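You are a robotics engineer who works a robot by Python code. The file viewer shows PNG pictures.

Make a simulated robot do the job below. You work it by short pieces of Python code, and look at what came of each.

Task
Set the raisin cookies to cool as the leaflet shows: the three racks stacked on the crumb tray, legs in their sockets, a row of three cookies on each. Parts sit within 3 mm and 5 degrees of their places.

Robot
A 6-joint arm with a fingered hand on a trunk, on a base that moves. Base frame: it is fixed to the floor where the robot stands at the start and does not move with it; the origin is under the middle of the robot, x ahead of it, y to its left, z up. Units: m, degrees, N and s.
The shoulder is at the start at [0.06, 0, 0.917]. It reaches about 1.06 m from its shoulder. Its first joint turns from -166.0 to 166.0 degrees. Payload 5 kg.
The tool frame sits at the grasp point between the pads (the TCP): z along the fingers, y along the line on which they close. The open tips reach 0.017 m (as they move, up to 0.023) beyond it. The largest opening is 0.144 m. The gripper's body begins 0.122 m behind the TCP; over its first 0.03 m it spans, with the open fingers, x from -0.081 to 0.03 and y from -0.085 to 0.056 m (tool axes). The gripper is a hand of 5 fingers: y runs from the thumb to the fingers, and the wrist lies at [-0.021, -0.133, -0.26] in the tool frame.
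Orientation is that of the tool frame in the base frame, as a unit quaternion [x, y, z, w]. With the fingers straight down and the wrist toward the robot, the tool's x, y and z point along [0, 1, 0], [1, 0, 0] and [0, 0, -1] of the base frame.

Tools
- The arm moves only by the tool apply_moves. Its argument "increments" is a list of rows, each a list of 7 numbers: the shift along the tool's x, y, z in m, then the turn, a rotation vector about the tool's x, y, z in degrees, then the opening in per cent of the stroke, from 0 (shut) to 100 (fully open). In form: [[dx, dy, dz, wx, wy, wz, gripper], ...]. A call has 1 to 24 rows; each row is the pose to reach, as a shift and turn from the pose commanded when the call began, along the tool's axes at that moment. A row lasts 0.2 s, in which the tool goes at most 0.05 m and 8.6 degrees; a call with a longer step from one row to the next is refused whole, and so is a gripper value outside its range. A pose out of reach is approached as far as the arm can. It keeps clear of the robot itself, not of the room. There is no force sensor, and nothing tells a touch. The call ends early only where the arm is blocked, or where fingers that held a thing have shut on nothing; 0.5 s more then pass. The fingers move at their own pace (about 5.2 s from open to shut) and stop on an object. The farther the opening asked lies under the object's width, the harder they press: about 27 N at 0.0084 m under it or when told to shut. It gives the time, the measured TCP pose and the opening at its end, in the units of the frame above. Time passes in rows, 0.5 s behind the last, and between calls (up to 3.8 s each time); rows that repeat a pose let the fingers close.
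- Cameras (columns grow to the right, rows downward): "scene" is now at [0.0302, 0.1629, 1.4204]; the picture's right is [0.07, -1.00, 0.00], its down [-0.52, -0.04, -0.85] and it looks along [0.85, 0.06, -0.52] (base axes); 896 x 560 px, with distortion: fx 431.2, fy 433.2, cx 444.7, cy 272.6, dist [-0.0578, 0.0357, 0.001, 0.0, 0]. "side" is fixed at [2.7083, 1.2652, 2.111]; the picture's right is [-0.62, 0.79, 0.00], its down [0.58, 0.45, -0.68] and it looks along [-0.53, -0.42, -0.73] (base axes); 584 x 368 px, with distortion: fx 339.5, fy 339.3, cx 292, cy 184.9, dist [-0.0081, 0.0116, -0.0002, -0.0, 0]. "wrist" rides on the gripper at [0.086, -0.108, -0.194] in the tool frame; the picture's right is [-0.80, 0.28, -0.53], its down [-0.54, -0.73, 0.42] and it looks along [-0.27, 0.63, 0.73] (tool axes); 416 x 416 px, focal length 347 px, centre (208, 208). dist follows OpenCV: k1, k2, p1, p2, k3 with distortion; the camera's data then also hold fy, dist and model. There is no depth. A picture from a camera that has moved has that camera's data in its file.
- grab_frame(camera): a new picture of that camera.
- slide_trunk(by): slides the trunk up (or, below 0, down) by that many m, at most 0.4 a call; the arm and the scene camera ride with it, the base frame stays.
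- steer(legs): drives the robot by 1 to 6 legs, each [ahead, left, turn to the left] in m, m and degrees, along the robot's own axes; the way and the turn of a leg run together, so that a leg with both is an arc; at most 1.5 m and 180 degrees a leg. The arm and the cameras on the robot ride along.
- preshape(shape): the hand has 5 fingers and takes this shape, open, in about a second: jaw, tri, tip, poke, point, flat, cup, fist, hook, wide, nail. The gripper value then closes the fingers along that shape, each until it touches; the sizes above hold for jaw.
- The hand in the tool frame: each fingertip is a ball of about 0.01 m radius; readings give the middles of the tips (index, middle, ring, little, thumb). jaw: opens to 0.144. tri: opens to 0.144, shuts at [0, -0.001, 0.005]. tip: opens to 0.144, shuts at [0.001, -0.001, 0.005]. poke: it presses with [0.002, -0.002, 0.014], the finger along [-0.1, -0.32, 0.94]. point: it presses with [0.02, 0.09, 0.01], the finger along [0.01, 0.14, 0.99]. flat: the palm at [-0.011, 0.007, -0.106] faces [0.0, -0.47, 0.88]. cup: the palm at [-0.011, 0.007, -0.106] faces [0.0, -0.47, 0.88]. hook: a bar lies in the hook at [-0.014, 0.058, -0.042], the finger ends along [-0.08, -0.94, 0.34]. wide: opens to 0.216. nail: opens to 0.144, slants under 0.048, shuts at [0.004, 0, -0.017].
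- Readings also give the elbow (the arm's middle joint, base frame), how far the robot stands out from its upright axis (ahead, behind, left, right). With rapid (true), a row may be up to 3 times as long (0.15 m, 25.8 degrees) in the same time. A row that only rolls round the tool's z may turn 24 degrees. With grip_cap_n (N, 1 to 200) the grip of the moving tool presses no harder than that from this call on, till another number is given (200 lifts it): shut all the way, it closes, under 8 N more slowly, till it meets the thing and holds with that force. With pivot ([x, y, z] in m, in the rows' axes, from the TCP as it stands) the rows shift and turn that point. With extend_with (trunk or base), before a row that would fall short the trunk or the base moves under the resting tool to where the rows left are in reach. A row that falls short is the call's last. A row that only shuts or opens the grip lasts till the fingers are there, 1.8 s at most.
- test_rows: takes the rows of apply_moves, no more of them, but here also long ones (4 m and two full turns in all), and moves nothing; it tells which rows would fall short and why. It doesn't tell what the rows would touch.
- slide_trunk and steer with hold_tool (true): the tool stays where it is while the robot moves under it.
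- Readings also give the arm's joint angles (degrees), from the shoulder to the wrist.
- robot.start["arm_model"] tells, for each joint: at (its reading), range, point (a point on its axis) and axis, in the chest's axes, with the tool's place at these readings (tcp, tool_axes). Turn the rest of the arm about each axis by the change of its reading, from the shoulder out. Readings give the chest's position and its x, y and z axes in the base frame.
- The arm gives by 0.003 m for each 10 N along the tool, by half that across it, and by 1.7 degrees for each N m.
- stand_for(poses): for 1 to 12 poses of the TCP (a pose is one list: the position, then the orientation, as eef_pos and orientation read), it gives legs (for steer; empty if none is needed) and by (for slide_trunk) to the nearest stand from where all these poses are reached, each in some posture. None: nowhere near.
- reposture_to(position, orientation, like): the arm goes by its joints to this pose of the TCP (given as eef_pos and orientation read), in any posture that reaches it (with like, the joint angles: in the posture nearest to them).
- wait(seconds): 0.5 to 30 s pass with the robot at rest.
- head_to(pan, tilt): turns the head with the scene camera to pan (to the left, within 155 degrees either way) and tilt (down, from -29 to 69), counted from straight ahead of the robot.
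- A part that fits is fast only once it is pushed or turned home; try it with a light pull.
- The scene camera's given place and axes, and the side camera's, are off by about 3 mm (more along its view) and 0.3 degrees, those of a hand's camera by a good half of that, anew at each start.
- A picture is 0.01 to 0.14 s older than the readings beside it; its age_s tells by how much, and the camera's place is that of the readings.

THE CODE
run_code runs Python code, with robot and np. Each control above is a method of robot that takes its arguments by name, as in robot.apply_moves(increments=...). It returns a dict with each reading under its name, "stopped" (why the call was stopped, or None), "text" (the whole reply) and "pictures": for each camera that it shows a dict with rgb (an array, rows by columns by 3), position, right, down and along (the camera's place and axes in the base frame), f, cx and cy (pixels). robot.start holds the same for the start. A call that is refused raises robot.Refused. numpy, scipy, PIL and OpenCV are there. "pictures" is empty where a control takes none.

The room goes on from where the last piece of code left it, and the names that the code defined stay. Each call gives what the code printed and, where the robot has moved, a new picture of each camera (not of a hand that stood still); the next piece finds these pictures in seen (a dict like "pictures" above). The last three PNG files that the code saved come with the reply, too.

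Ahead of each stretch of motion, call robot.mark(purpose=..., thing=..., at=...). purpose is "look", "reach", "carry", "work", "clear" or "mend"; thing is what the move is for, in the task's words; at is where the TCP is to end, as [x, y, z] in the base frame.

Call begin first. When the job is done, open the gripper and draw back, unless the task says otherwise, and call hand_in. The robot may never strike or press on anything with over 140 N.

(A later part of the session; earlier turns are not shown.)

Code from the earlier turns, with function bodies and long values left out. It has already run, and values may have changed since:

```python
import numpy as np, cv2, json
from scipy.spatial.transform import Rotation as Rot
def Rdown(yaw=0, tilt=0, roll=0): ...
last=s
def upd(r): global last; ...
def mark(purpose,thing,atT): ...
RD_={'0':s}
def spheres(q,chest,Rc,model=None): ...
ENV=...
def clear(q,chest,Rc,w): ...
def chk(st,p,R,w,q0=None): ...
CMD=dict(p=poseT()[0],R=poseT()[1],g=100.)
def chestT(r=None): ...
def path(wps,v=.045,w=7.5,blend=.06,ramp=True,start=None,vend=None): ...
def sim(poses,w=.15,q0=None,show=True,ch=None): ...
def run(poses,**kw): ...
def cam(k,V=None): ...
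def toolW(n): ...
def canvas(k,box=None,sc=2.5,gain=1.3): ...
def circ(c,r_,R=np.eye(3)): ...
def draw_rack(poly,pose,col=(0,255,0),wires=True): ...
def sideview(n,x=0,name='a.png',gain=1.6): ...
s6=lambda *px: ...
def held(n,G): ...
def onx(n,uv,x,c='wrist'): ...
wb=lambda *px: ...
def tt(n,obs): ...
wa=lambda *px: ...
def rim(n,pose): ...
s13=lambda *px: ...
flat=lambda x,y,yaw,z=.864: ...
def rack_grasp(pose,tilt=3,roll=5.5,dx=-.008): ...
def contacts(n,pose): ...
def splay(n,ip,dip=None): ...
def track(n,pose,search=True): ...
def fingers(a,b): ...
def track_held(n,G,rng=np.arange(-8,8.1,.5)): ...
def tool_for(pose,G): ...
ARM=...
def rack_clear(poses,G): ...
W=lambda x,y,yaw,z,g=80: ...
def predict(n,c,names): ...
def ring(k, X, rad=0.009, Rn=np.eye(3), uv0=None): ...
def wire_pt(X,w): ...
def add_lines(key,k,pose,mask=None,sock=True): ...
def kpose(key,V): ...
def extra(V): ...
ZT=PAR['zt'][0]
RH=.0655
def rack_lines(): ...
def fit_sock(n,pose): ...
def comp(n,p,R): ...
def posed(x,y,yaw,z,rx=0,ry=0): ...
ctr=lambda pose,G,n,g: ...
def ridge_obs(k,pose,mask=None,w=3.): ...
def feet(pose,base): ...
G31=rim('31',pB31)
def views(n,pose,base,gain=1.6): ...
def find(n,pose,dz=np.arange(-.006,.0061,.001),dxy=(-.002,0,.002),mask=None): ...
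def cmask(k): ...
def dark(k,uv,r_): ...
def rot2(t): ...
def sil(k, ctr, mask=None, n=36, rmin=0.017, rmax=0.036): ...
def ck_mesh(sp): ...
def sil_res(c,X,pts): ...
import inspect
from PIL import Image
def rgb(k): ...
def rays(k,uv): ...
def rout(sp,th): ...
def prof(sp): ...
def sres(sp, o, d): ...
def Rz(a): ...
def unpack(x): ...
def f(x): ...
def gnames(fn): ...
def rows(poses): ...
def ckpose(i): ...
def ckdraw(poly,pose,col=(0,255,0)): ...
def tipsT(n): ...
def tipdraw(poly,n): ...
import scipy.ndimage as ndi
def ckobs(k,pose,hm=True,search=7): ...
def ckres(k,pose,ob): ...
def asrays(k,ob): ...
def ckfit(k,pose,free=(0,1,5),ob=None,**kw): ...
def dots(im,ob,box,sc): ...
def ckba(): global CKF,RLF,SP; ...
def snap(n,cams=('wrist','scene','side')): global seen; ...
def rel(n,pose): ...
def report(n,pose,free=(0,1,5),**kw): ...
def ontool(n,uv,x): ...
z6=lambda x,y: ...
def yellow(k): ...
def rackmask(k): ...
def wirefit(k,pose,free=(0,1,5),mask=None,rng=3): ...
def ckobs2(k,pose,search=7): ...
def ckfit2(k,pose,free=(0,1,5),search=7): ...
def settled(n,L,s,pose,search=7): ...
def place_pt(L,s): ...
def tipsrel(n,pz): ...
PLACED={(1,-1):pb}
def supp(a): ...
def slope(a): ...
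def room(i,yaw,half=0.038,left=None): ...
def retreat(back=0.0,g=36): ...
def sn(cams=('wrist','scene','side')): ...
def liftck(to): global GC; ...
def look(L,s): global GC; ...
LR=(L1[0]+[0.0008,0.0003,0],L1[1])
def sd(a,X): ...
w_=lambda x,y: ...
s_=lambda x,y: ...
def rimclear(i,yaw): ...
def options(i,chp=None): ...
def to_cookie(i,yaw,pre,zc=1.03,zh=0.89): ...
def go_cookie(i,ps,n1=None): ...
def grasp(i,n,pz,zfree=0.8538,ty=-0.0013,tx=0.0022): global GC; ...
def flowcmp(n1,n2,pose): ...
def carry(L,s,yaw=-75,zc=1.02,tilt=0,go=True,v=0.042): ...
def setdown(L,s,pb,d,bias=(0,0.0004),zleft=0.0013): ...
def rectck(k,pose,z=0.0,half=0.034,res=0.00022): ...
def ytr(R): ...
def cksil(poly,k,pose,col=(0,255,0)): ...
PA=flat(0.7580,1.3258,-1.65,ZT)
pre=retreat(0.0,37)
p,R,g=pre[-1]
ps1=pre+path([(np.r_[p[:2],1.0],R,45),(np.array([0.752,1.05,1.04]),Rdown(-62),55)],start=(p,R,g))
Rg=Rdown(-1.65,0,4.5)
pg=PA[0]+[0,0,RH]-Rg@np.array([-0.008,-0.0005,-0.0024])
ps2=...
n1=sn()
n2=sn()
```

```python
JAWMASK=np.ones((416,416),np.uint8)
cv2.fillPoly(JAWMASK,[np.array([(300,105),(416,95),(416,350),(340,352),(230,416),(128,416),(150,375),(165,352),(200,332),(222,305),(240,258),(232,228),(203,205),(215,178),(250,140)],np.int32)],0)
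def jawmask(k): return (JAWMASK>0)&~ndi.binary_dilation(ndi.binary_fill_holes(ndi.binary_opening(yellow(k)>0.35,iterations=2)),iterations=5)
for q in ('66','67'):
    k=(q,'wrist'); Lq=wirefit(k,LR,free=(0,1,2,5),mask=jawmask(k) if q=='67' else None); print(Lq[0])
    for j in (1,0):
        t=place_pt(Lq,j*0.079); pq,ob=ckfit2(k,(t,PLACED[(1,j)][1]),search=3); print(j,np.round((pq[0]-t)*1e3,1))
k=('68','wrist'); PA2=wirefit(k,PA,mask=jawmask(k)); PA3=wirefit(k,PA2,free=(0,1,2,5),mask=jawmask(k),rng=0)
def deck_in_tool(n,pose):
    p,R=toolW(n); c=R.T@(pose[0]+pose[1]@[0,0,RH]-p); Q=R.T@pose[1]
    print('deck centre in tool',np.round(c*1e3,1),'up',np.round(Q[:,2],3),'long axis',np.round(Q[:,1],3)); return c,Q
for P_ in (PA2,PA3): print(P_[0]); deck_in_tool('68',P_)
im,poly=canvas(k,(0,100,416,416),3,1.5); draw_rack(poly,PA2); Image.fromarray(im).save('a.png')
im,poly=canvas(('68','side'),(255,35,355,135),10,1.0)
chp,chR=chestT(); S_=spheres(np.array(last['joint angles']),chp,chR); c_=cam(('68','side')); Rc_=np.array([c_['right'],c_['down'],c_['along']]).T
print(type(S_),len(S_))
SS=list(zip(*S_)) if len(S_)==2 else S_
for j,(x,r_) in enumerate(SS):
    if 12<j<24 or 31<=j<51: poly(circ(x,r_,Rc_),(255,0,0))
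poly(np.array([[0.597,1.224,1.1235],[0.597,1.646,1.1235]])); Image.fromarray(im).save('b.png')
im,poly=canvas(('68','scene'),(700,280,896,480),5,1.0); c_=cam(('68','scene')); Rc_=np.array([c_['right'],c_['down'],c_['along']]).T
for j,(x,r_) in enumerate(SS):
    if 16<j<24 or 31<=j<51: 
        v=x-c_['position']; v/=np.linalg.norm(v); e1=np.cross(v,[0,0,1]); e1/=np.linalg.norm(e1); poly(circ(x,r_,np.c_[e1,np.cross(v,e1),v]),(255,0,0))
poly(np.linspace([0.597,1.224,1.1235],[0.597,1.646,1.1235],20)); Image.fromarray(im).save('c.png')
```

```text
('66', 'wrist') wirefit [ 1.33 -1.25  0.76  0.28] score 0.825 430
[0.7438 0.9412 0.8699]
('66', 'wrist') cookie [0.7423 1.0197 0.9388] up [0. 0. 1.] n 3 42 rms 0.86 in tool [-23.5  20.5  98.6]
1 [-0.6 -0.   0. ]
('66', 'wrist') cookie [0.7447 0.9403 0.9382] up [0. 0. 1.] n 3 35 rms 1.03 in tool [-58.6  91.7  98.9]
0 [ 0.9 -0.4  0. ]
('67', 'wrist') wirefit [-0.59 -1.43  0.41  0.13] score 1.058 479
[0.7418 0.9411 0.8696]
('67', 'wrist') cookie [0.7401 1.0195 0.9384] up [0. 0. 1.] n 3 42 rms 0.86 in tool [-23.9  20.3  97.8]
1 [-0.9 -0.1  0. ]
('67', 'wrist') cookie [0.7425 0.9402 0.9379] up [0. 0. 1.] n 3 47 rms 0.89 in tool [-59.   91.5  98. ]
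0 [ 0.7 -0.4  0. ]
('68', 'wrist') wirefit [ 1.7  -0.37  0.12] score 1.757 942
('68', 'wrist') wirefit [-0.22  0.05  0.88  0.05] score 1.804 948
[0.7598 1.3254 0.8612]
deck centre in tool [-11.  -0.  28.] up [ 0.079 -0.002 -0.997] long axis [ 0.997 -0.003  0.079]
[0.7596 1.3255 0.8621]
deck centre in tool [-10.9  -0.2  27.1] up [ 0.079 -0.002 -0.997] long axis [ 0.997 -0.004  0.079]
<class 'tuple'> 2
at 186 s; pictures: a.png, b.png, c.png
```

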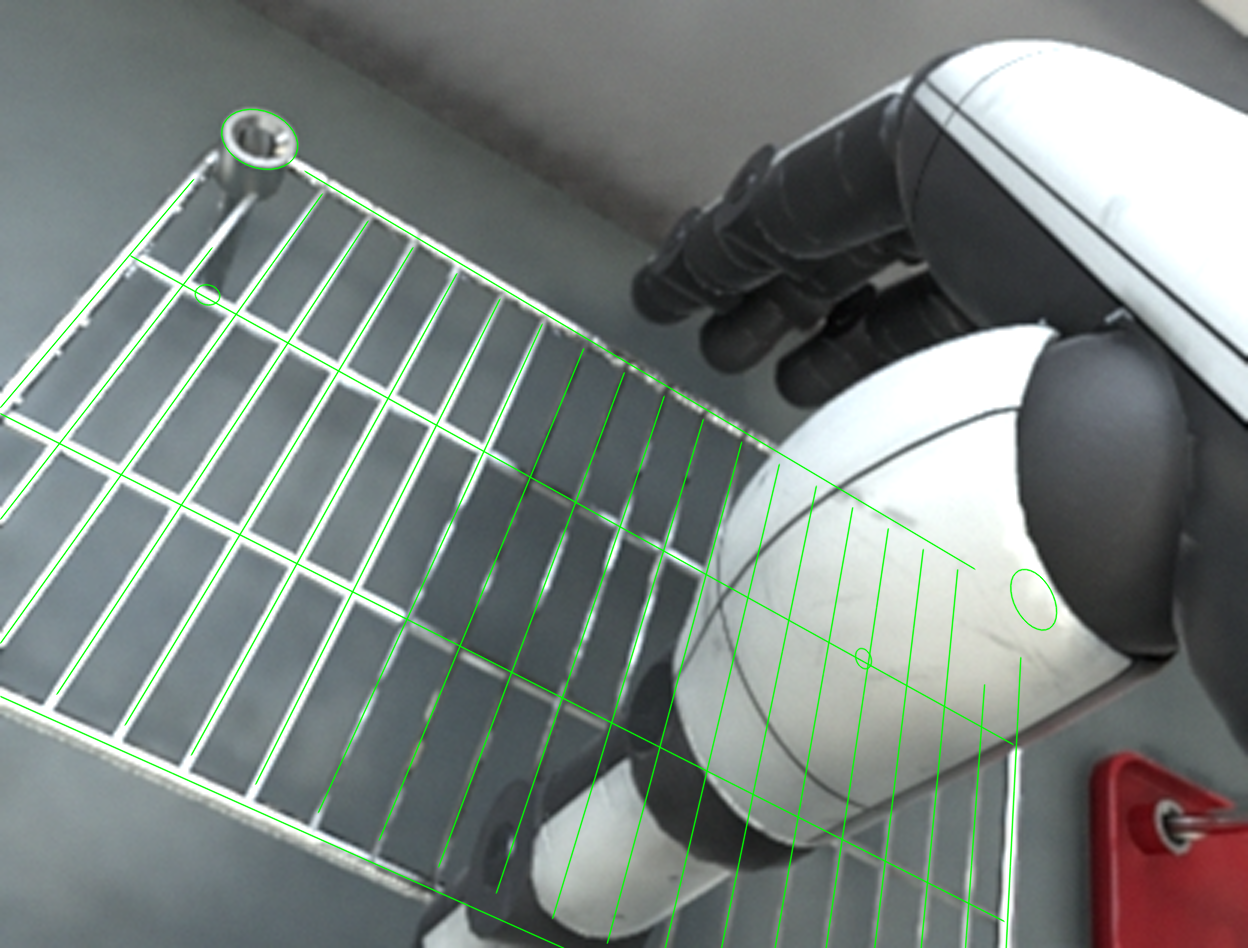

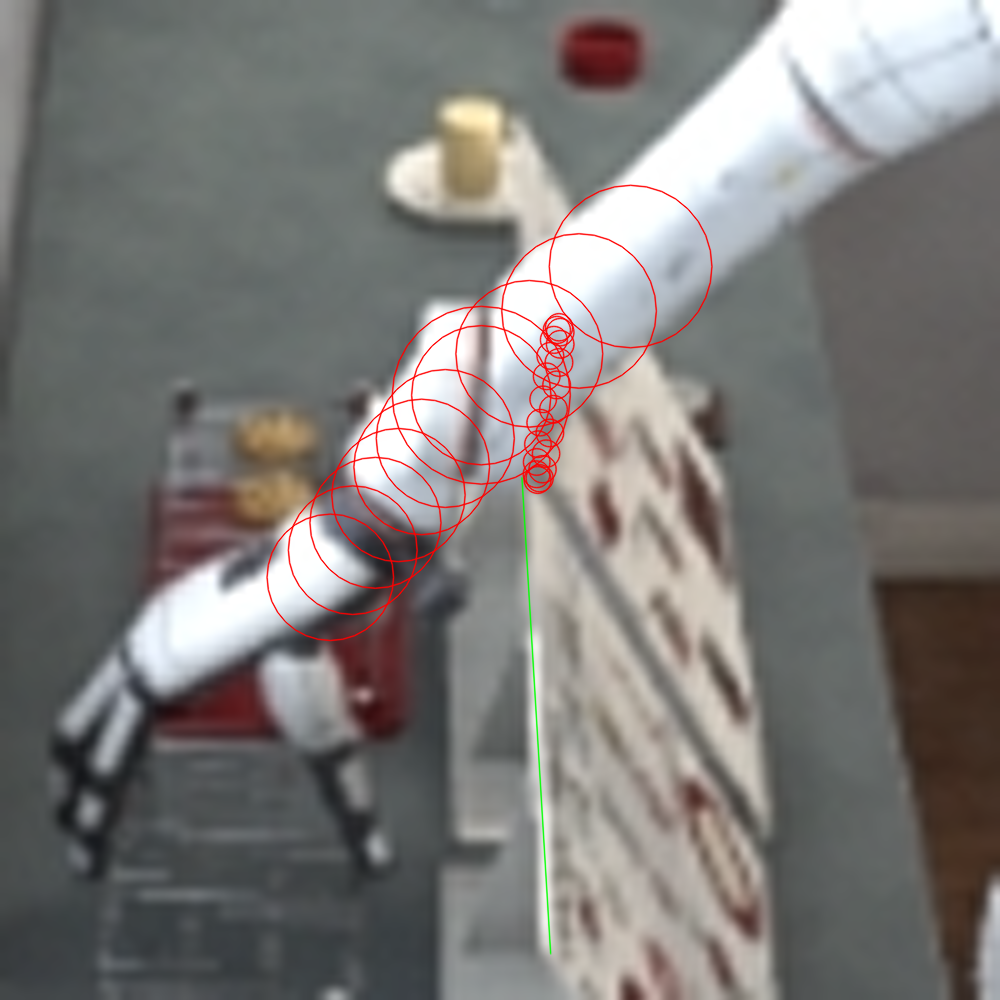

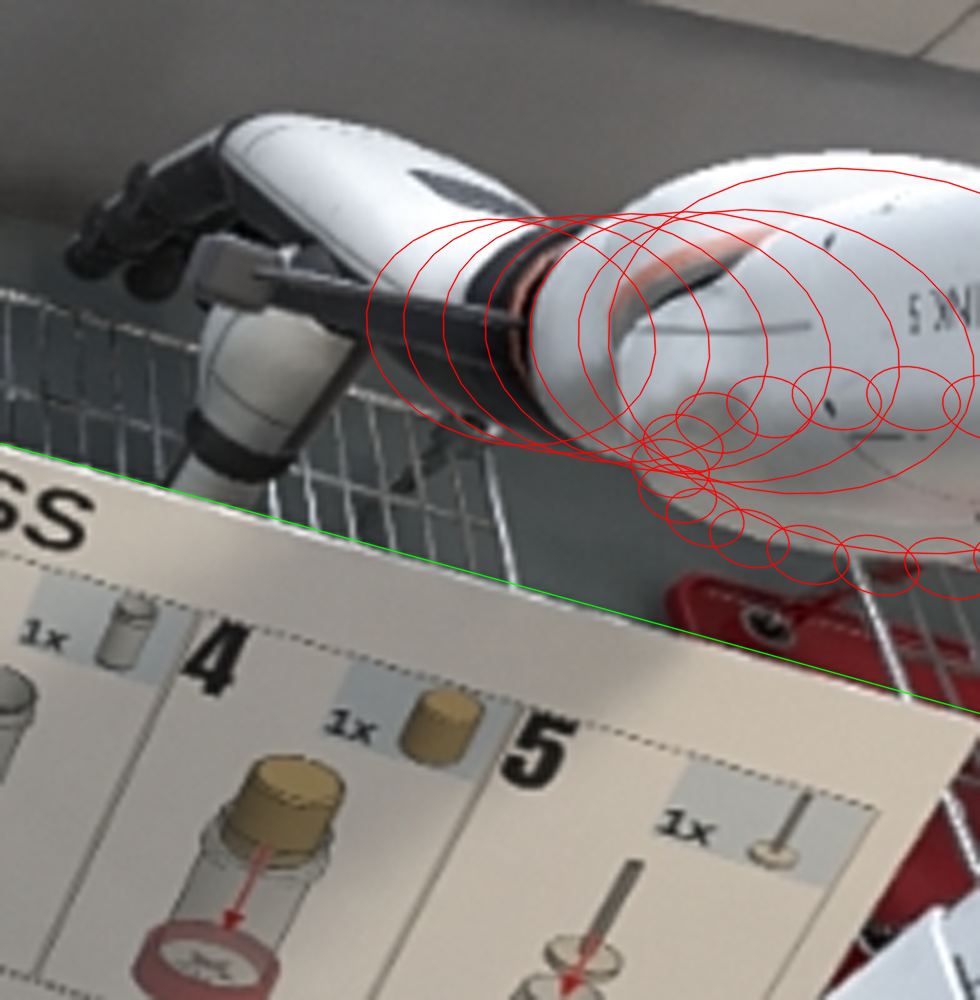

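```python
xy=CMD['p'][:2]+[0.0002,-0.0004]; R_=CMD['R']
ps=[(np.r_[xy,z],R_,95.5) for z in (0.951,0.944,0.938,0.933,0.9285,0.9245,0.9212)]
sim(ps,0.15,show=False); run(ps,grip_cap_n=6); n=sn(); print(last['fingertips'])
k=(n,'wrist'); PA2=wirefit(k,PA,mask=jawmask(k)); PA3=wirefit(k,PA2,free=(0,1,2,3,4,5),mask=jawmask(k),rng=0)
for P_ in (PA2,PA3): print(P_[0]); deck_in_tool(n,P_)
k=('25','wrist'); P25=wirefit(k,flat(0.6325+0.0085,1.7985,88.5,ZT),mask=jawmask(k),rng=5); deck_in_tool('25',P25)
Image.fromarray(np.hstack([canvas((q,'wrist'),(100,130,340,416),3.5,1.7)[0] for q in ('25',n)])).save('a.png')
```

```text
rows 7 min clear (0.005, 'pressleaf', 31, 6) max joint step 2.3 ik err 0.0 end q [  28.   24.    0.  119.   71.   23. -101.]
t 188.3 at [0.7614 1.3331 0.9235] err mm [ 2.4 -0.4  2.3] deg [ 0.17 -0.09 -0.16] w 0.1346 q [27.6, 24.0, 0.0, 118.5, 70.9, 22.6, -100.5] chest z 1.1759
69 tool [0.7621 1.3333 0.9247] off cmd mm [ 3.2 -0.2  3.5] deg [ 0.07 -0.14 -0.32]
[[0.0087, 0.0814, 0.0049], [-0.0161, 0.079, 0.0058], [-0.0394, 0.0769, -0.0003], [-0.0595, 0.0723, -0.0229], [-0.0004, -0.0862, 0.0001]]
('69', 'wrist') wirefit [ 1.04 -0.82 -0.02] score 1.738 892
('69', 'wrist') wirefit [-0.58  0.    0.9   0.41 -0.07  0.03] score 1.814 896
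[0.759  1.325  0.8612]
deck centre in tool [-8.2 -2.8 -2.7] up [ 0.08   0.002 -0.997] long axis [ 0.997 -0.005  0.08 ]
[0.7585 1.3255 0.8618]
deck centre in tool [-8.2 -3.3 -3.3] up [ 0.073  0.001 -0.997] long axis [ 0.997 -0.006  0.073]
('25', 'wrist') wirefit [ 0.96  1.01 -0.15] score 1.097 895
deck centre in tool [-7.2  1.6 -2.4] up [ 0.071  0.009 -0.997] long axis [ 0.997 -0.002  0.071]
at 188 s; pictures: scene, wrist, side, a.png
```

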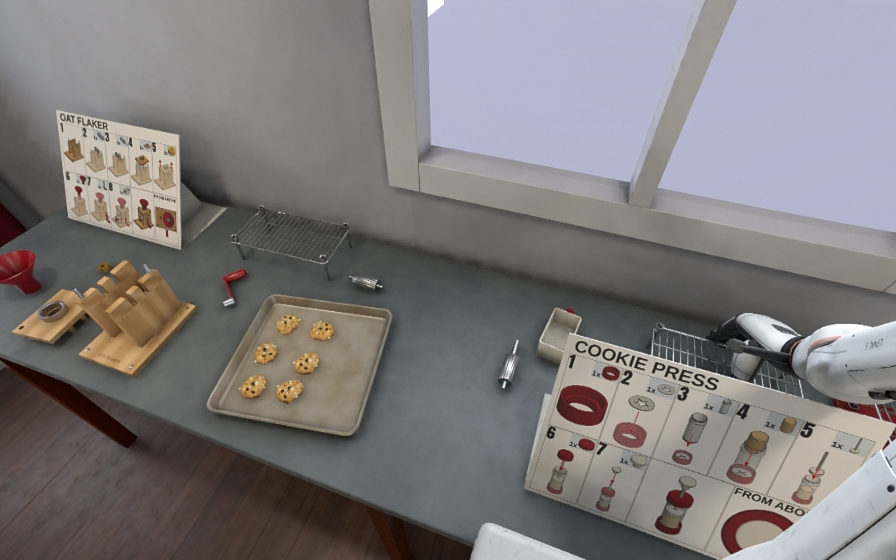

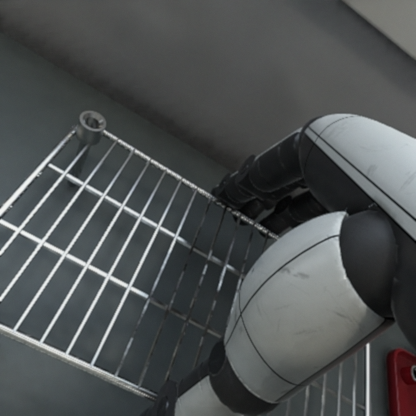

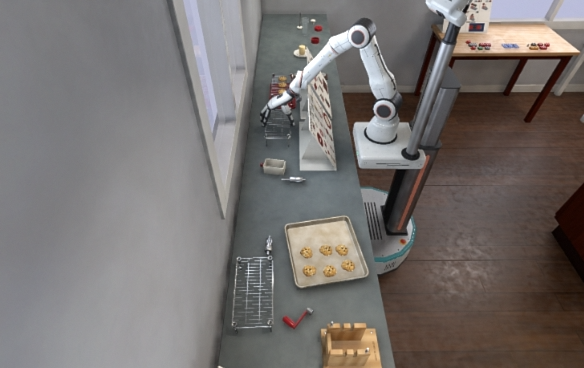

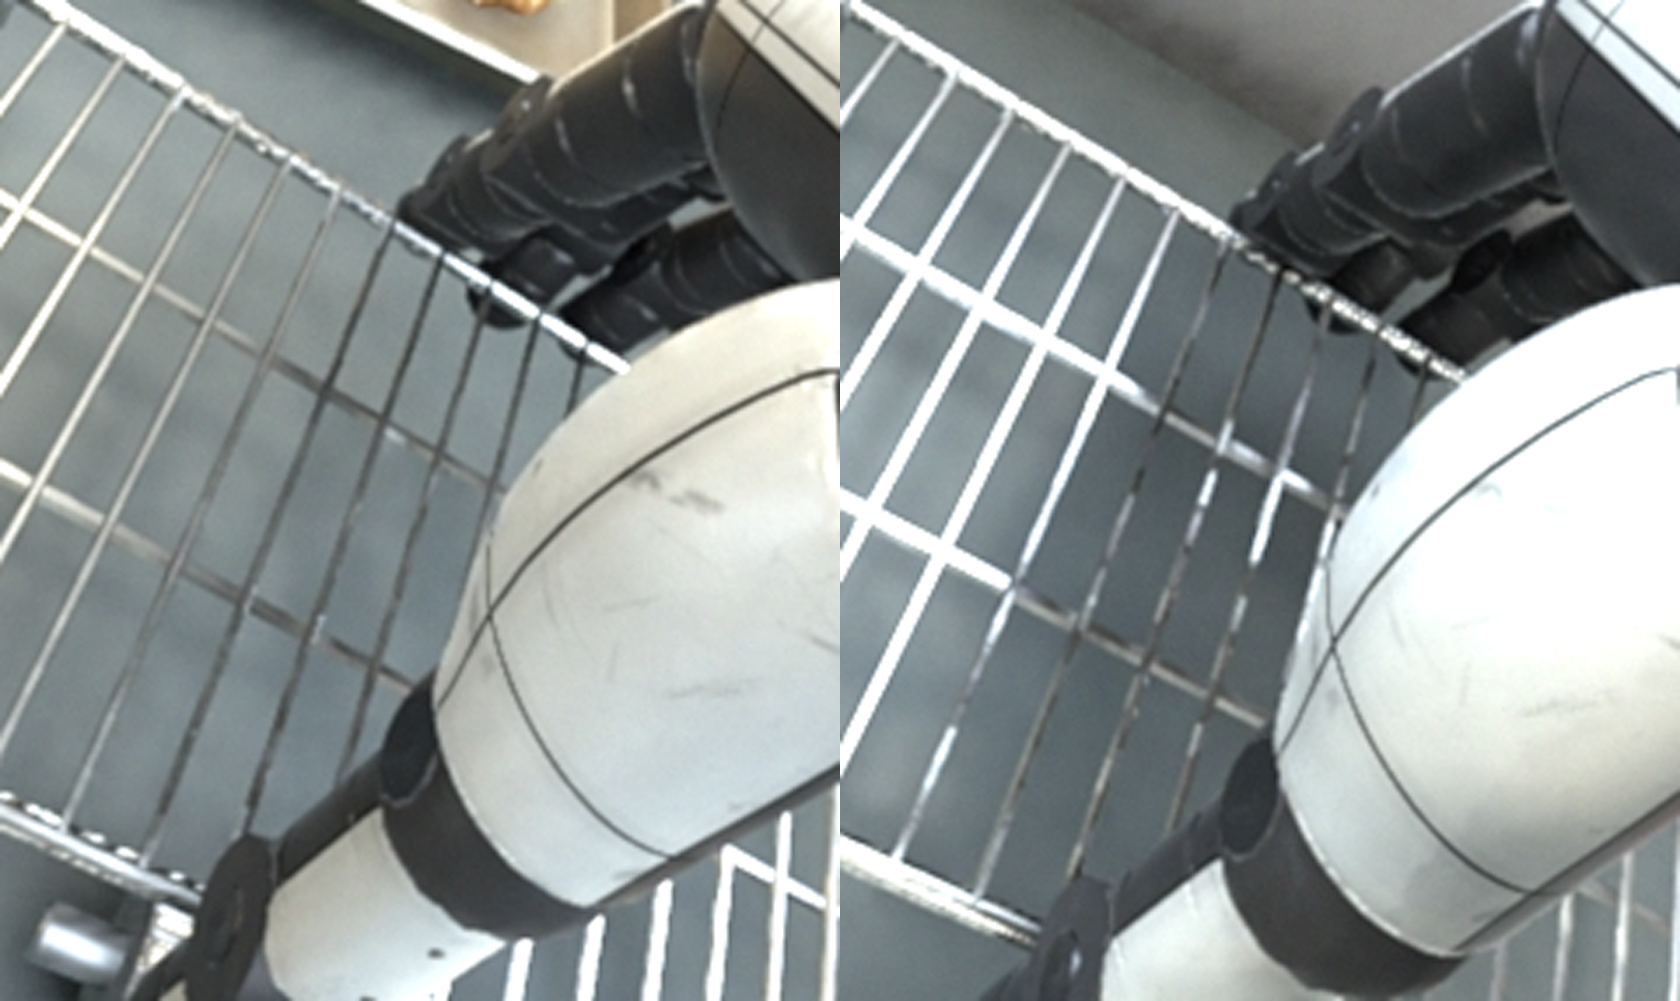

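```python
p_=CMD['p']+[-0.0035,0,-0.0003]; R_=Rdown(-1.65,-0.6,4.5)
ps=[((p_+CMD['p'])/2,Rdown(-1.65,-0.3,4.5),95.5),(p_,R_,95.5)]
sim([(p+[0.002,0,0.003],R,g) for p,R,g in ps],0.15,show=False); run(ps,grip_cap_n=6); n=sn(); print(last['fingertips'])
k=(n,'wrist'); PA2=wirefit(k,PA,mask=jawmask(k)); PA3=wirefit(k,PA2,free=(0,1,2,3,4,5),mask=jawmask(k),rng=0)
for P_ in (PA2,PA3): print(P_[0]); deck_in_tool(n,P_)
def depth(n,pose):
    p,R=toolW(n); t=(p+np.array(RD_[n]['fingertips'])@R.T-pose[0])@pose[1]; print('  tips beyond rim line',np.round((np.abs(t[:,0])-0.07)*1e3,1),'below deck',np.round((RH-t[:,2])*1e3,1))
depth(n,PA2); depth(n,PA3); depth('25',P25)
for q in ('26','27','28'):
    p0,R0q=toolW(str(int(q)-1)); p1,R1q=toolW(q); P25=(p1+R1q@R0q.T@(P25[0]-p0),R1q@R0q.T@P25[1])
    if q=='26':
        P25=wirefit((q,'wrist'),P25,free=(0,1,2,3,4,5),mask=jawmask((q,'wrist'))); deck_in_tool(q,P25); depth(q,P25)
depth('31',held('31',G31))
```

```text
rows 2 min clear (0.008, 'pressleaf', 31, 0) max joint step 1.8 ik err 0.0 end q [  28.   24.    0.  119.   74.   23. -104.]
t 189.2 at [0.7581 1.3352 0.9229] err mm [2.7 1.6 2. ] deg [ 0.32 -0.15 -0.07] w 0.1361 q [28.1, 23.7, 0.0, 119.7, 75.3, 23.1, -105.8] chest z 1.1757
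70 tool [0.7574 1.3331 0.9216] off cmd mm [ 2.  -0.5  0.7] deg [ 0.26 -0.23 -0.04]
[[0.0092, 0.0827, 0.005], [-0.0161, 0.079, 0.0058], [-0.0393, 0.0782, -0.0001], [-0.0595, 0.0723, -0.0229], [-0.0004, -0.0862, 0.0001]]
('70', 'wrist') wirefit [-2.08 -1.36  0.29] score 1.706 892
('70', 'wrist') wirefit [-0.29 -0.04  0.04  0.52  0.12 -0.  ] score 1.750 893
[0.7561 1.3245 0.8612]
deck centre in tool [-8.2 -0.9 -5.9] up [ 0.083  0.014 -0.996] long axis [ 0.997 -0.006  0.083]
[0.7557 1.325  0.8609]
deck centre in tool [-8.3 -1.2 -5.5] up [ 0.074  0.017 -0.997] long axis [ 0.997 -0.006  0.074]
  tips beyond rim line [13.9 10.1  9.1  2.7 15.1] below deck [  8.2  11.1   7.2 -13.7   6.5]
  tips beyond rim line [14.2 10.4  9.4  3.  14.8] below deck [  7.8  10.5   6.4 -14.7   6.5]
  tips beyond rim line [11.9  8.7  9.  -0.4 15.9] below deck [  4.4   7.6   3.8 -17.2   4.9]
('26', 'wrist') wirefit [-0.28  0.33 -1.08 -0.72 -1.8  -0.3 ] score 1.343 898
deck centre in tool [-6.9  1.7 -2.6] up [ 0.103  0.02  -0.994] long axis [0.995 0.003 0.103]
  tips beyond rim line [11.7  8.2  9.1 -0.4 13.7] below deck [  3.2   7.6   4.1 -16.1   6.4]
  tips beyond rim line [10.6  9.7 10.3  2.5 12.2] below deck [ -1.9   3.8   4.5 -11.9   4.5]
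at 189 s; pictures: scene, wrist, side
```

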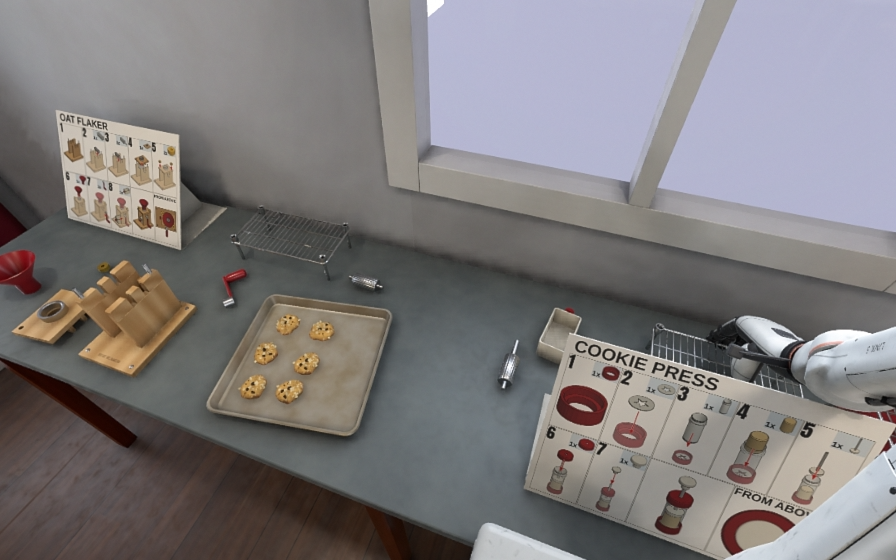

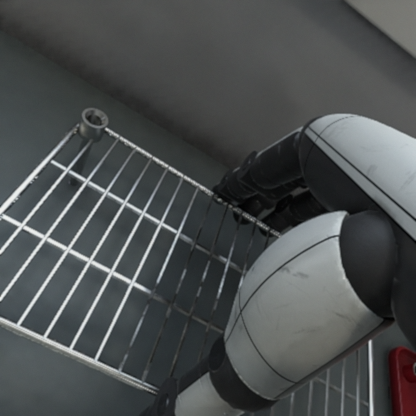

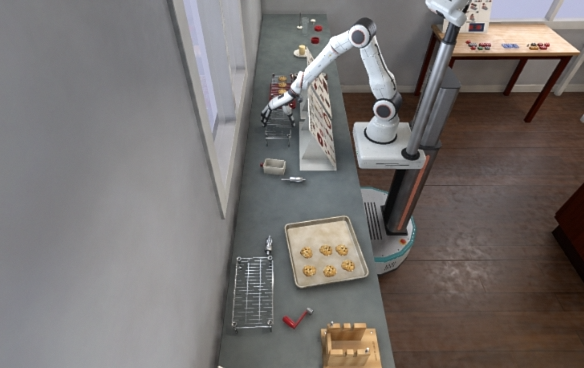

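```python
p_=CMD['p'].copy(); R_=CMD['R']
GA=rel(n,PA2)
mark('carry','rack',LR[0]+[0,0.008,0.068+RH])
run([(p_+[0,0,z],R_,80) for z in (0.001,0.002,0.003,0.006,0.011)],grip_cap_n=14)
def rackhand(G,rng=3):
    n=sn(); k=(n,'wrist'); p,R=toolW(n); P_=(p+R@G[0],R@G[1]); m=jawmask(k); c=P_[0]+P_[1]@[0,0,RH]; best=None
    import io,contextlib
    for a in np.arange(-3,13.1,1.5):
        Q=Rot.from_rotvec(-R[:,1]*a,degrees=True).as_matrix(); Pq=(c+Q@(P_[0]-c),Q@P_[1]); buf=io.StringIO()
        with contextlib.redirect_stdout(buf): Pq=wirefit(k,Pq,free=(0,1,2,3,4,5),mask=m,rng=rng)
        s=float(buf.getvalue().split('score')[1].split()[0])
        if best is None or s>best[0]: best=(s,Pq)
    P_=wirefit(k,best[1],free=(0,1,2,3,4,5),mask=m,rng=0); deck_in_tool(n,P_); depth(n,P_); print('rack',P_[0],'up',np.round(P_[1][:,2],3),last['fingertips'])
    im,poly=canvas(k,(0,80,416,416),2.6,1.5); draw_rack(poly,P_); Image.fromarray(im).save('a.png')
    return n,P_,rel(n,P_)
n,PA2,GA=rackhand(GA)
```

```text
t 191.1 at [0.7559 1.3331 0.9288] err mm [ 0.5 -0.4 -3.1] deg [ 0.5   0.02 -0.06] w 0.1353 q [28.3, 23.0, 0.0, 119.4, 71.2, 23.6, -101.8] chest z 1.1758
71 tool [0.7563 1.3322 0.9295] off cmd mm [ 0.8 -1.3 -2.4] deg [0.46 0.07 0.02]
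('71', 'wrist') wirefit [-0.01  0.    0.02 -0.    0.01 -0.  ] score 1.920 889
deck centre in tool [-8.3 -1.1 -1.1] up [ 0.077 -0.036 -0.996] long axis [ 0.997 -0.001  0.077]
  tips beyond rim line [12.2  7.8  9.1  4.  12.9] below deck [  7.6  10.    6.3 -15.1   0.2]
rack [0.7579 1.3245 0.8645] up [-0.045 -0.008  0.999] [[0.0083, 0.0813, 0.0048], [-0.0165, 0.077, 0.0055], [-0.0393, 0.0782, -0.0001], [-0.0595, 0.0723, -0.0229], [0.0, -0.084, 0.0027]]
at 191 s; pictures: scene, wrist, side, a.png
```

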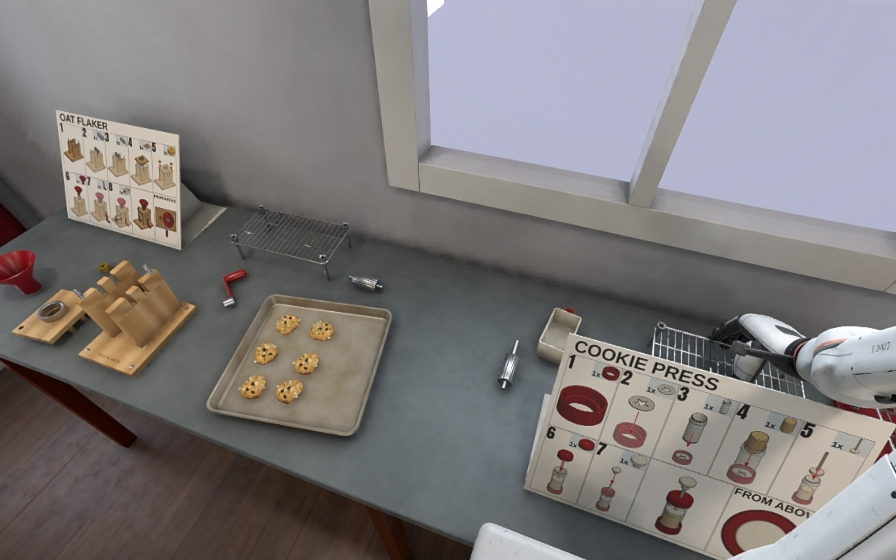

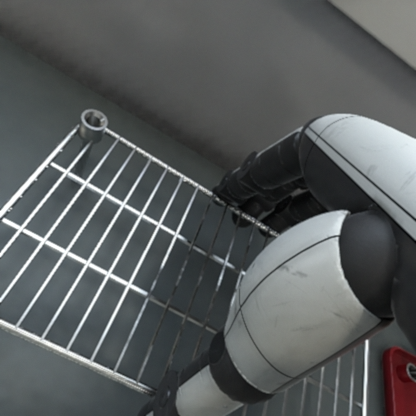

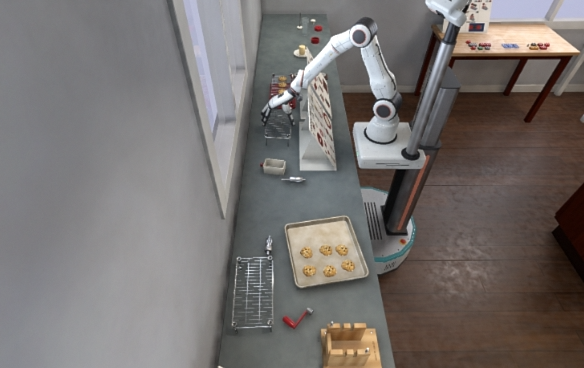

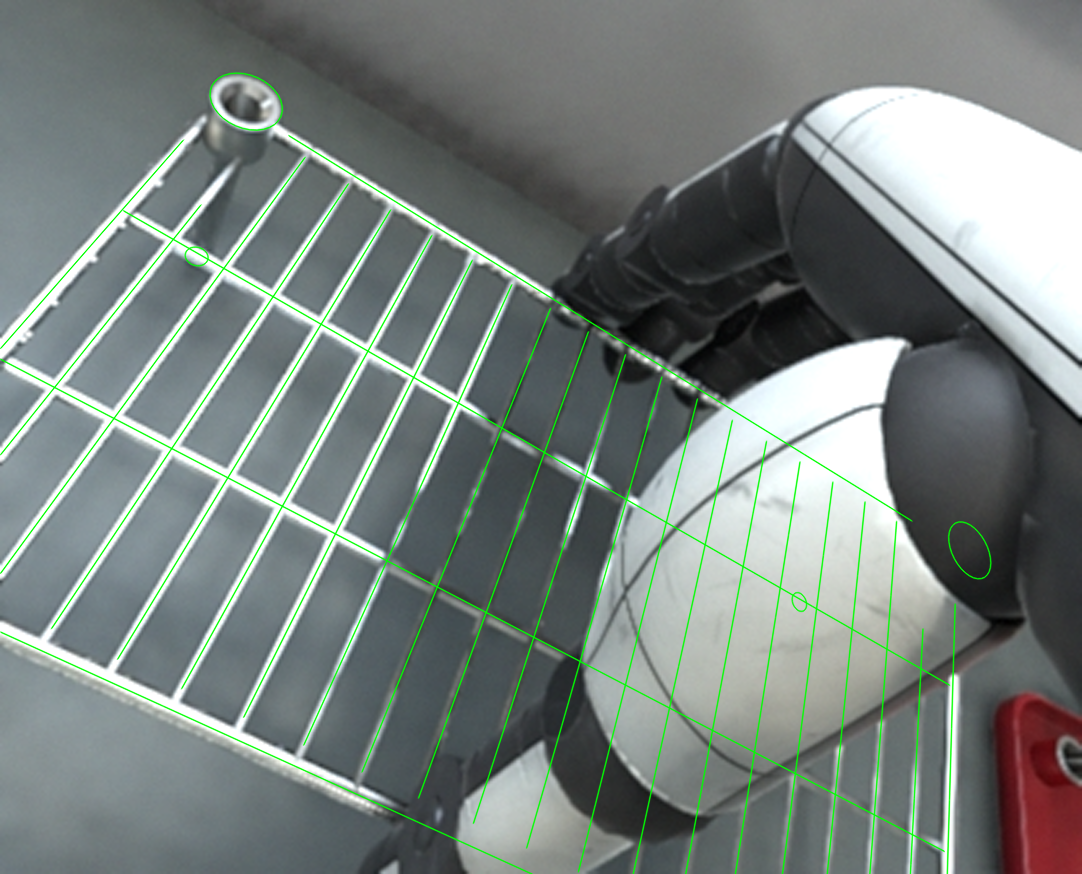

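```python
mark('mend','rack',np.r_[CMD['p'][:2],0.923])
xy=CMD['p'][:2]+[0.002,0]; R_=Rdown(-1.65,-1.9,4.5)
print(chk(chestT()[0],np.r_[xy+[0.001,0],0.9215],Rdown(-1.65,-1.9,4.5),0.15,q0=np.array(last['joint angles'])))
run([(np.r_[xy,z],R_,96) for z in (0.931,0.9285,0.9255,0.923,0.9212)],grip_cap_n=6)
def racktable(P_):
    n=sn(); k=(n,'wrist'); P2=wirefit(k,P_,mask=jawmask(k),rng=4); P3=wirefit(k,P2,free=(0,1,2,3,4,5),mask=jawmask(k),rng=0)
    for q in (P2,P3): print(q[0]); deck_in_tool(n,q); depth(n,q)
    print(last['fingertips']); return n,P2,rel(n,P3)
n,PA2,GA=racktable(flat(0.757,1.325,-1.5,ZT))
```

```text
(array([  29.,   24.,    0.,  120.,   80.,   23., -111.]), 0.0, [(0.003, 'pressleaf', 51), (0.034, 'gus2', 111)])
t 192.4 at [0.7583 1.3338 0.9227] err mm [0.9 0.2 1.5] deg [ 0.29 -0.06  0.03] w 0.1424 q [28.4, 23.8, 0.0, 120.1, 79.3, 23.5, -110.2] chest z 1.1759
72 tool [0.7599 1.3344 0.9226] off cmd mm [2.5 0.8 1.4] deg [ 0.3  -0.11  0.01]
('72', 'wrist') wirefit [ 2.89  0.7  -0.09] score 1.709 897
('72', 'wrist') wirefit [-0.64 -0.02  0.67  0.58 -0.03  0.02] score 1.799 895
[0.7598 1.3257 0.8612]
deck centre in tool [-8.3  0.3 -4.8] up [ 0.084  0.035 -0.996] long axis [ 0.996 -0.001  0.084]
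  tips beyond rim line [12.4  8.6 10.2  3.1 16.5] below deck [  4.3   9.    4.  -17.2   8.4]
[0.7592 1.3263 0.8615]
deck centre in tool [-8.3 -0.3 -5. ] up [ 0.073  0.035 -0.997] long axis [ 0.997 -0.001  0.073]
  tips beyond rim line [13.1  9.2 10.8  3.7 15.9] below deck [  4.8   9.2   4.  -17.5   8.7]
[[0.009, 0.0825, 0.0039], [-0.0156, 0.0785, 0.0064], [-0.0392, 0.0803, -0.0005], [-0.0606, 0.074, -0.0239], [-0.0001, -0.0865, 0.0013]]
at 192 s; pictures: scene, wrist, side
```

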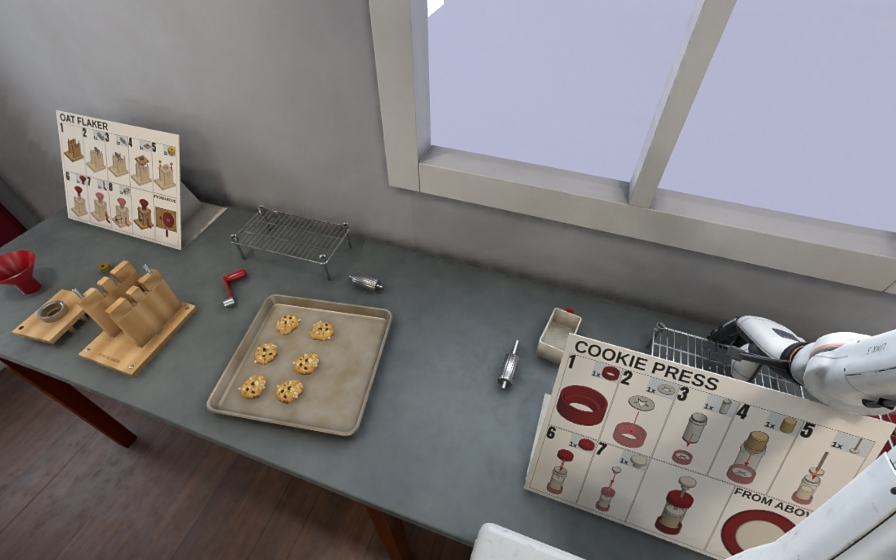

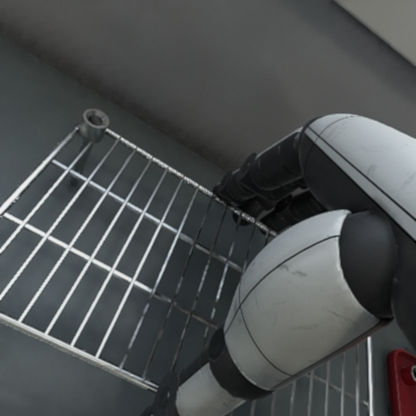

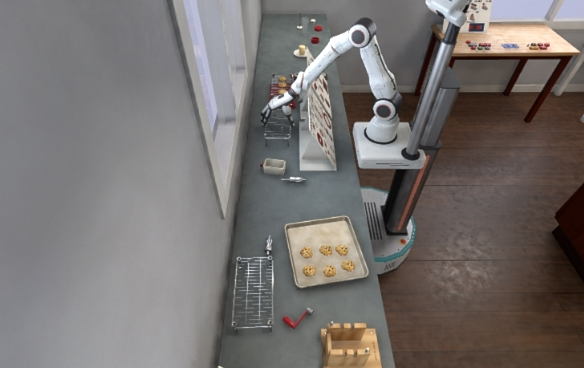

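```python
mark('reach','rack',CMD['p'])
run([(CMD['p'],R_,80)],grip_cap_n=18)
n,PA2,GA=racktable(PA2)
```

```text
t 193.0 at [0.7588 1.3338 0.9231] err mm [1.4 0.2 1.9] deg [ 0.5  -0.49 -0.09] w 0.1351 q [28.5, 23.8, 0.0, 120.2, 80.2, 23.9, -111.3] chest z 1.1758
73 tool [0.761  1.3336 0.9234] off cmd mm [3.5 0.1 2.2] deg [ 0.53 -0.44 -0.06]
('73', 'wrist') wirefit [ 0.84 -0.75 -0.06] score 1.603 898
('73', 'wrist') wirefit [-0.87 -0.01  1.11  0.64  0.04  0.02] score 1.727 900
[0.7606 1.3249 0.8612]
deck centre in tool [-8.4  0.1 -4.1] up [ 0.088  0.041 -0.995] long axis [ 0.996 -0.002  0.088]
  tips beyond rim line [12.2  7.7  9.7  3.2 14.8] below deck [  3.5   7.2   4.6 -18.1   8.1]
[0.7597 1.3257 0.8619]
deck centre in tool [-8.3 -0.8 -4.8] up [ 0.077  0.042 -0.996] long axis [ 0.997 -0.002  0.077]
  tips beyond rim line [13.1  8.6 10.5  4.  13.9] below deck [  4.2   7.7   4.9 -18.2   9. ]
[[0.0089, 0.082, 0.0043], [-0.0152, 0.0774, 0.0057], [-0.0393, 0.0795, 0.0011], [-0.0606, 0.074, -0.0239], [0.0005, -0.085, 0.0014]]
at 193 s; pictures: scene, wrist, side
```

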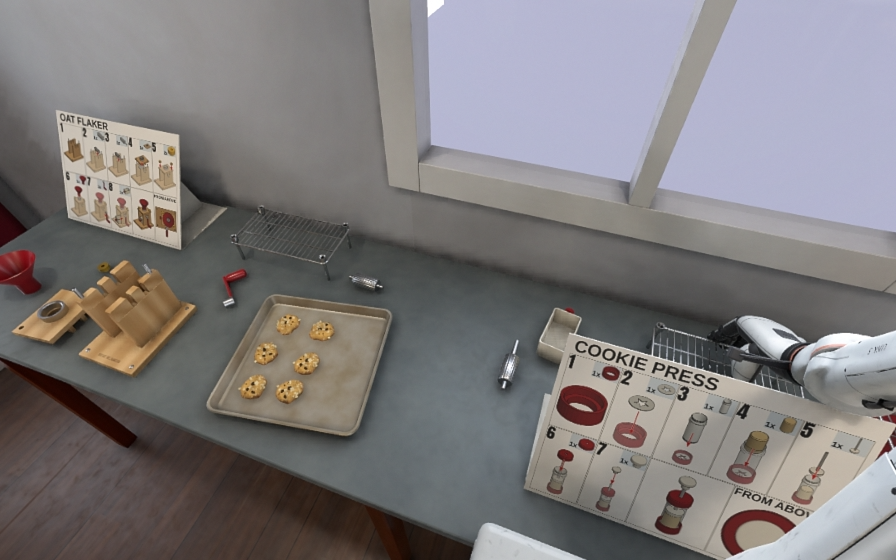

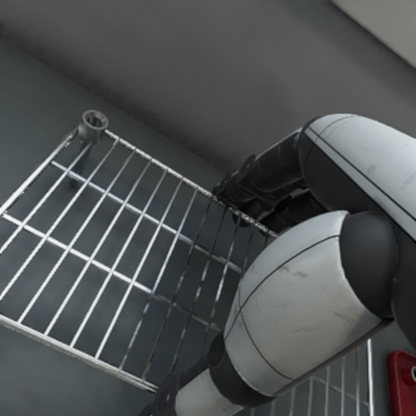

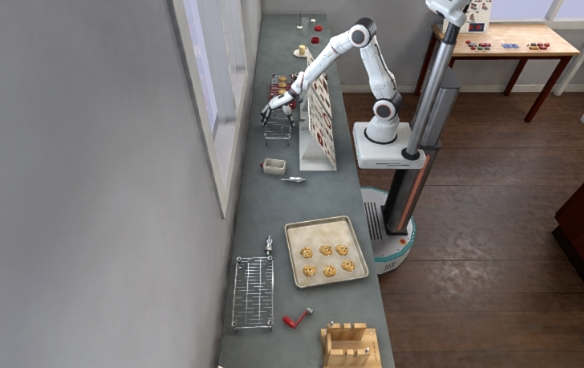

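```python
p_=CMD['p'].copy(); mark('carry','rack',LR[0]+[0,0.008,0.068+RH])
run([(p_+[0.1*z,0,z],R_,80) for z in (0.002,0.005,0.009,0.013)],grip_cap_n=18)
n,PA2,GA=rackhand(GA)
```

```text
t 194.1 at [0.7593 1.3339 0.932 ] err mm [ 0.6  0.3 -2.2] deg [ 0.33  0.06 -0.11] w 0.135 q [28.3, 22.7, 0.0, 120.0, 75.6, 23.7, -106.3] chest z 1.1757
74 tool [0.7596 1.3321 0.9325] off cmd mm [ 0.8 -1.5 -1.7] deg [0.31 0.02 0.  ]
('74', 'wrist') wirefit [-0.   -0.    0.01  0.    0.   -0.  ] score 1.790 906
deck centre in tool [-8.7 -2.1 -2.1] up [ 0.125  0.035 -0.992] long axis [ 0.992 -0.004  0.125]
  tips beyond rim line [11.6  9.7 10.7  5.3 13.5] below deck [  0.8   5.8   4.6 -17.8   6.5]
rack [0.757  1.3205 0.8684] up [0.003 0.041 0.999] [[0.0087, 0.0794, 0.0038], [-0.0152, 0.0774, 0.0057], [-0.0393, 0.0786, 0.0015], [-0.0606, 0.074, -0.0239], [-0.0006, -0.0858, 0.0026]]
at 194 s; pictures: scene, wrist, side, a.png
```

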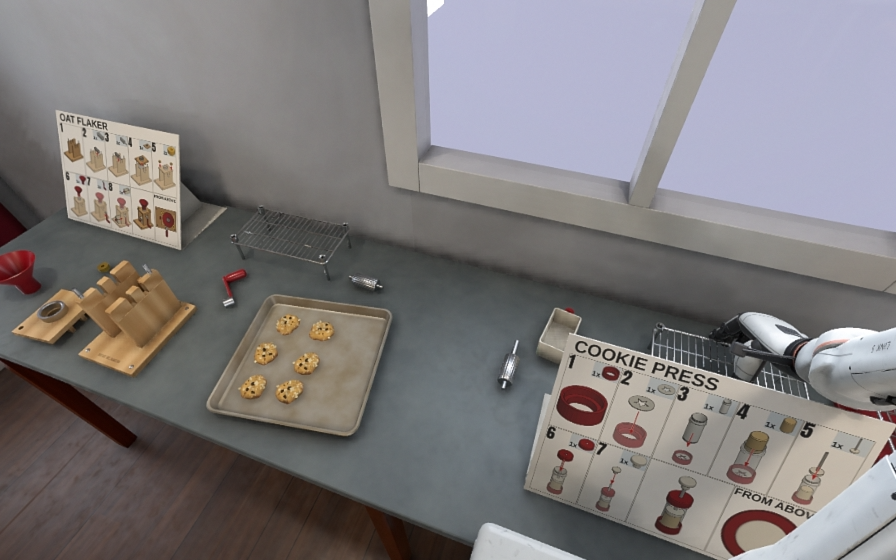

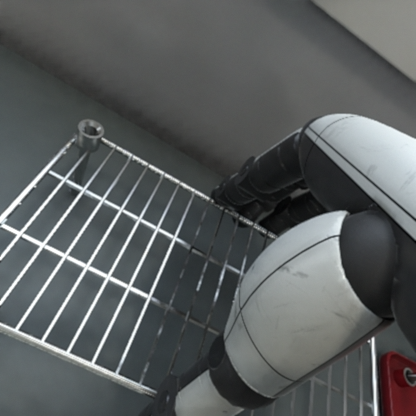

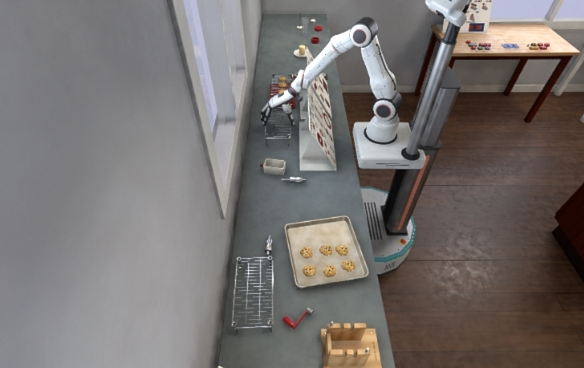

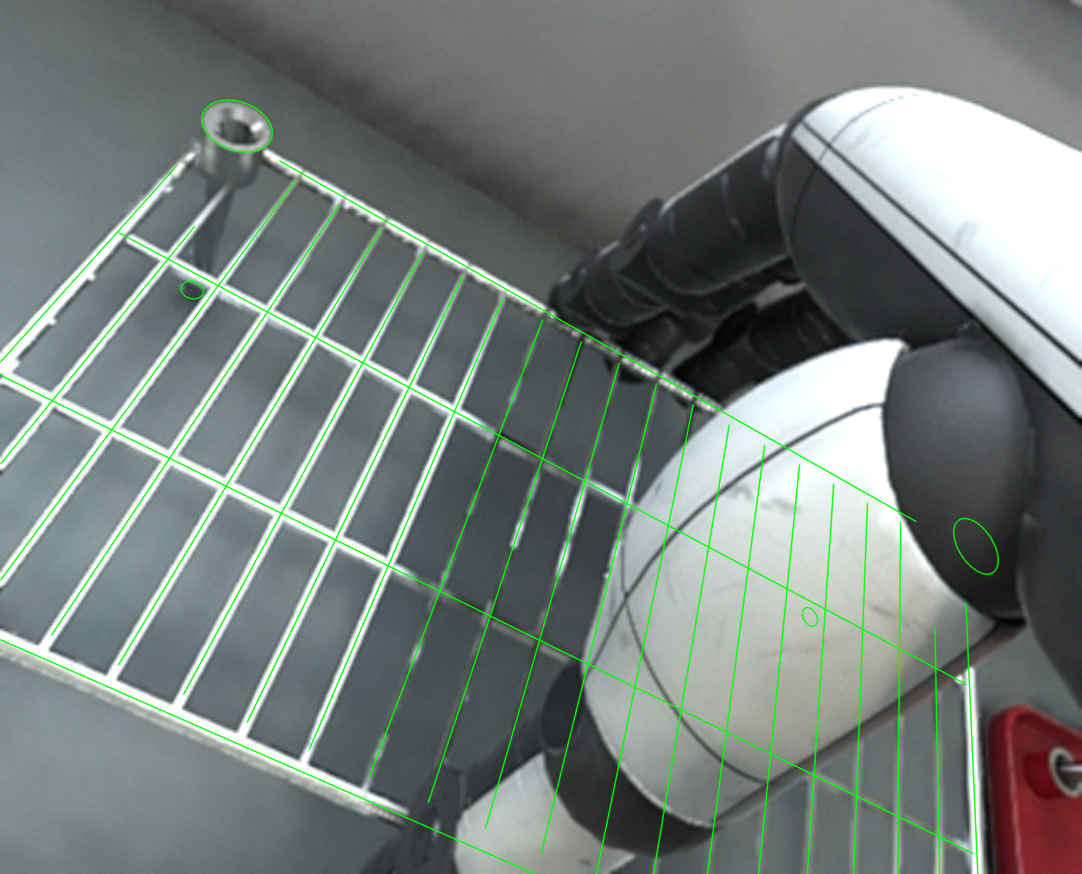

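```python
p_=CMD['p'].copy()
run([(p_+[0.1*z,0.1*z,z],Rdown(-1.65,-1.9,ro),80) for z,ro in ((0.004,5.5),(0.010,6.8),(0.016,8),(0.021,9))],grip_cap_n=18)
n,PA2,GA=rackhand(GA)
```

```text
t 195.4 at [0.7619 1.3337 0.9537] err mm [ 1.1 -1.9 -1.5] deg [0.08 0.1  0.03] w 0.1244 q [30.1, 21.8, 0.0, 117.7, 65.0, 29.8, -97.4] chest z 1.1758
75 tool [0.7618 1.3344 0.9532] off cmd mm [ 0.9 -1.3 -2. ] deg [0.09 0.19 0.2 ]
('75', 'wrist') wirefit [ 0.08 -0.01 -0.18  0.01 -0.12  0.03] score 1.844 870
deck centre in tool [-13.4 -17.   12.4] up [ 0.143 -0.171 -0.975] long axis [ 0.988 -0.027  0.149]
  tips beyond rim line [  9.5  13.6  22.3  16.4 -32.8] below deck [  6.2   8.9   7.7 -11.2 -13.3]
rack [0.758  1.3241 0.8742] up [-0.2   -0.008  0.98 ] [[0.0082, 0.0619, 0.0081], [-0.0165, 0.067, 0.0064], [-0.0389, 0.076, 0.0003], [-0.061, 0.0676, -0.0209], [-0.0009, -0.0563, 0.0075]]
at 195 s; pictures: scene, wrist, side, a.png
```

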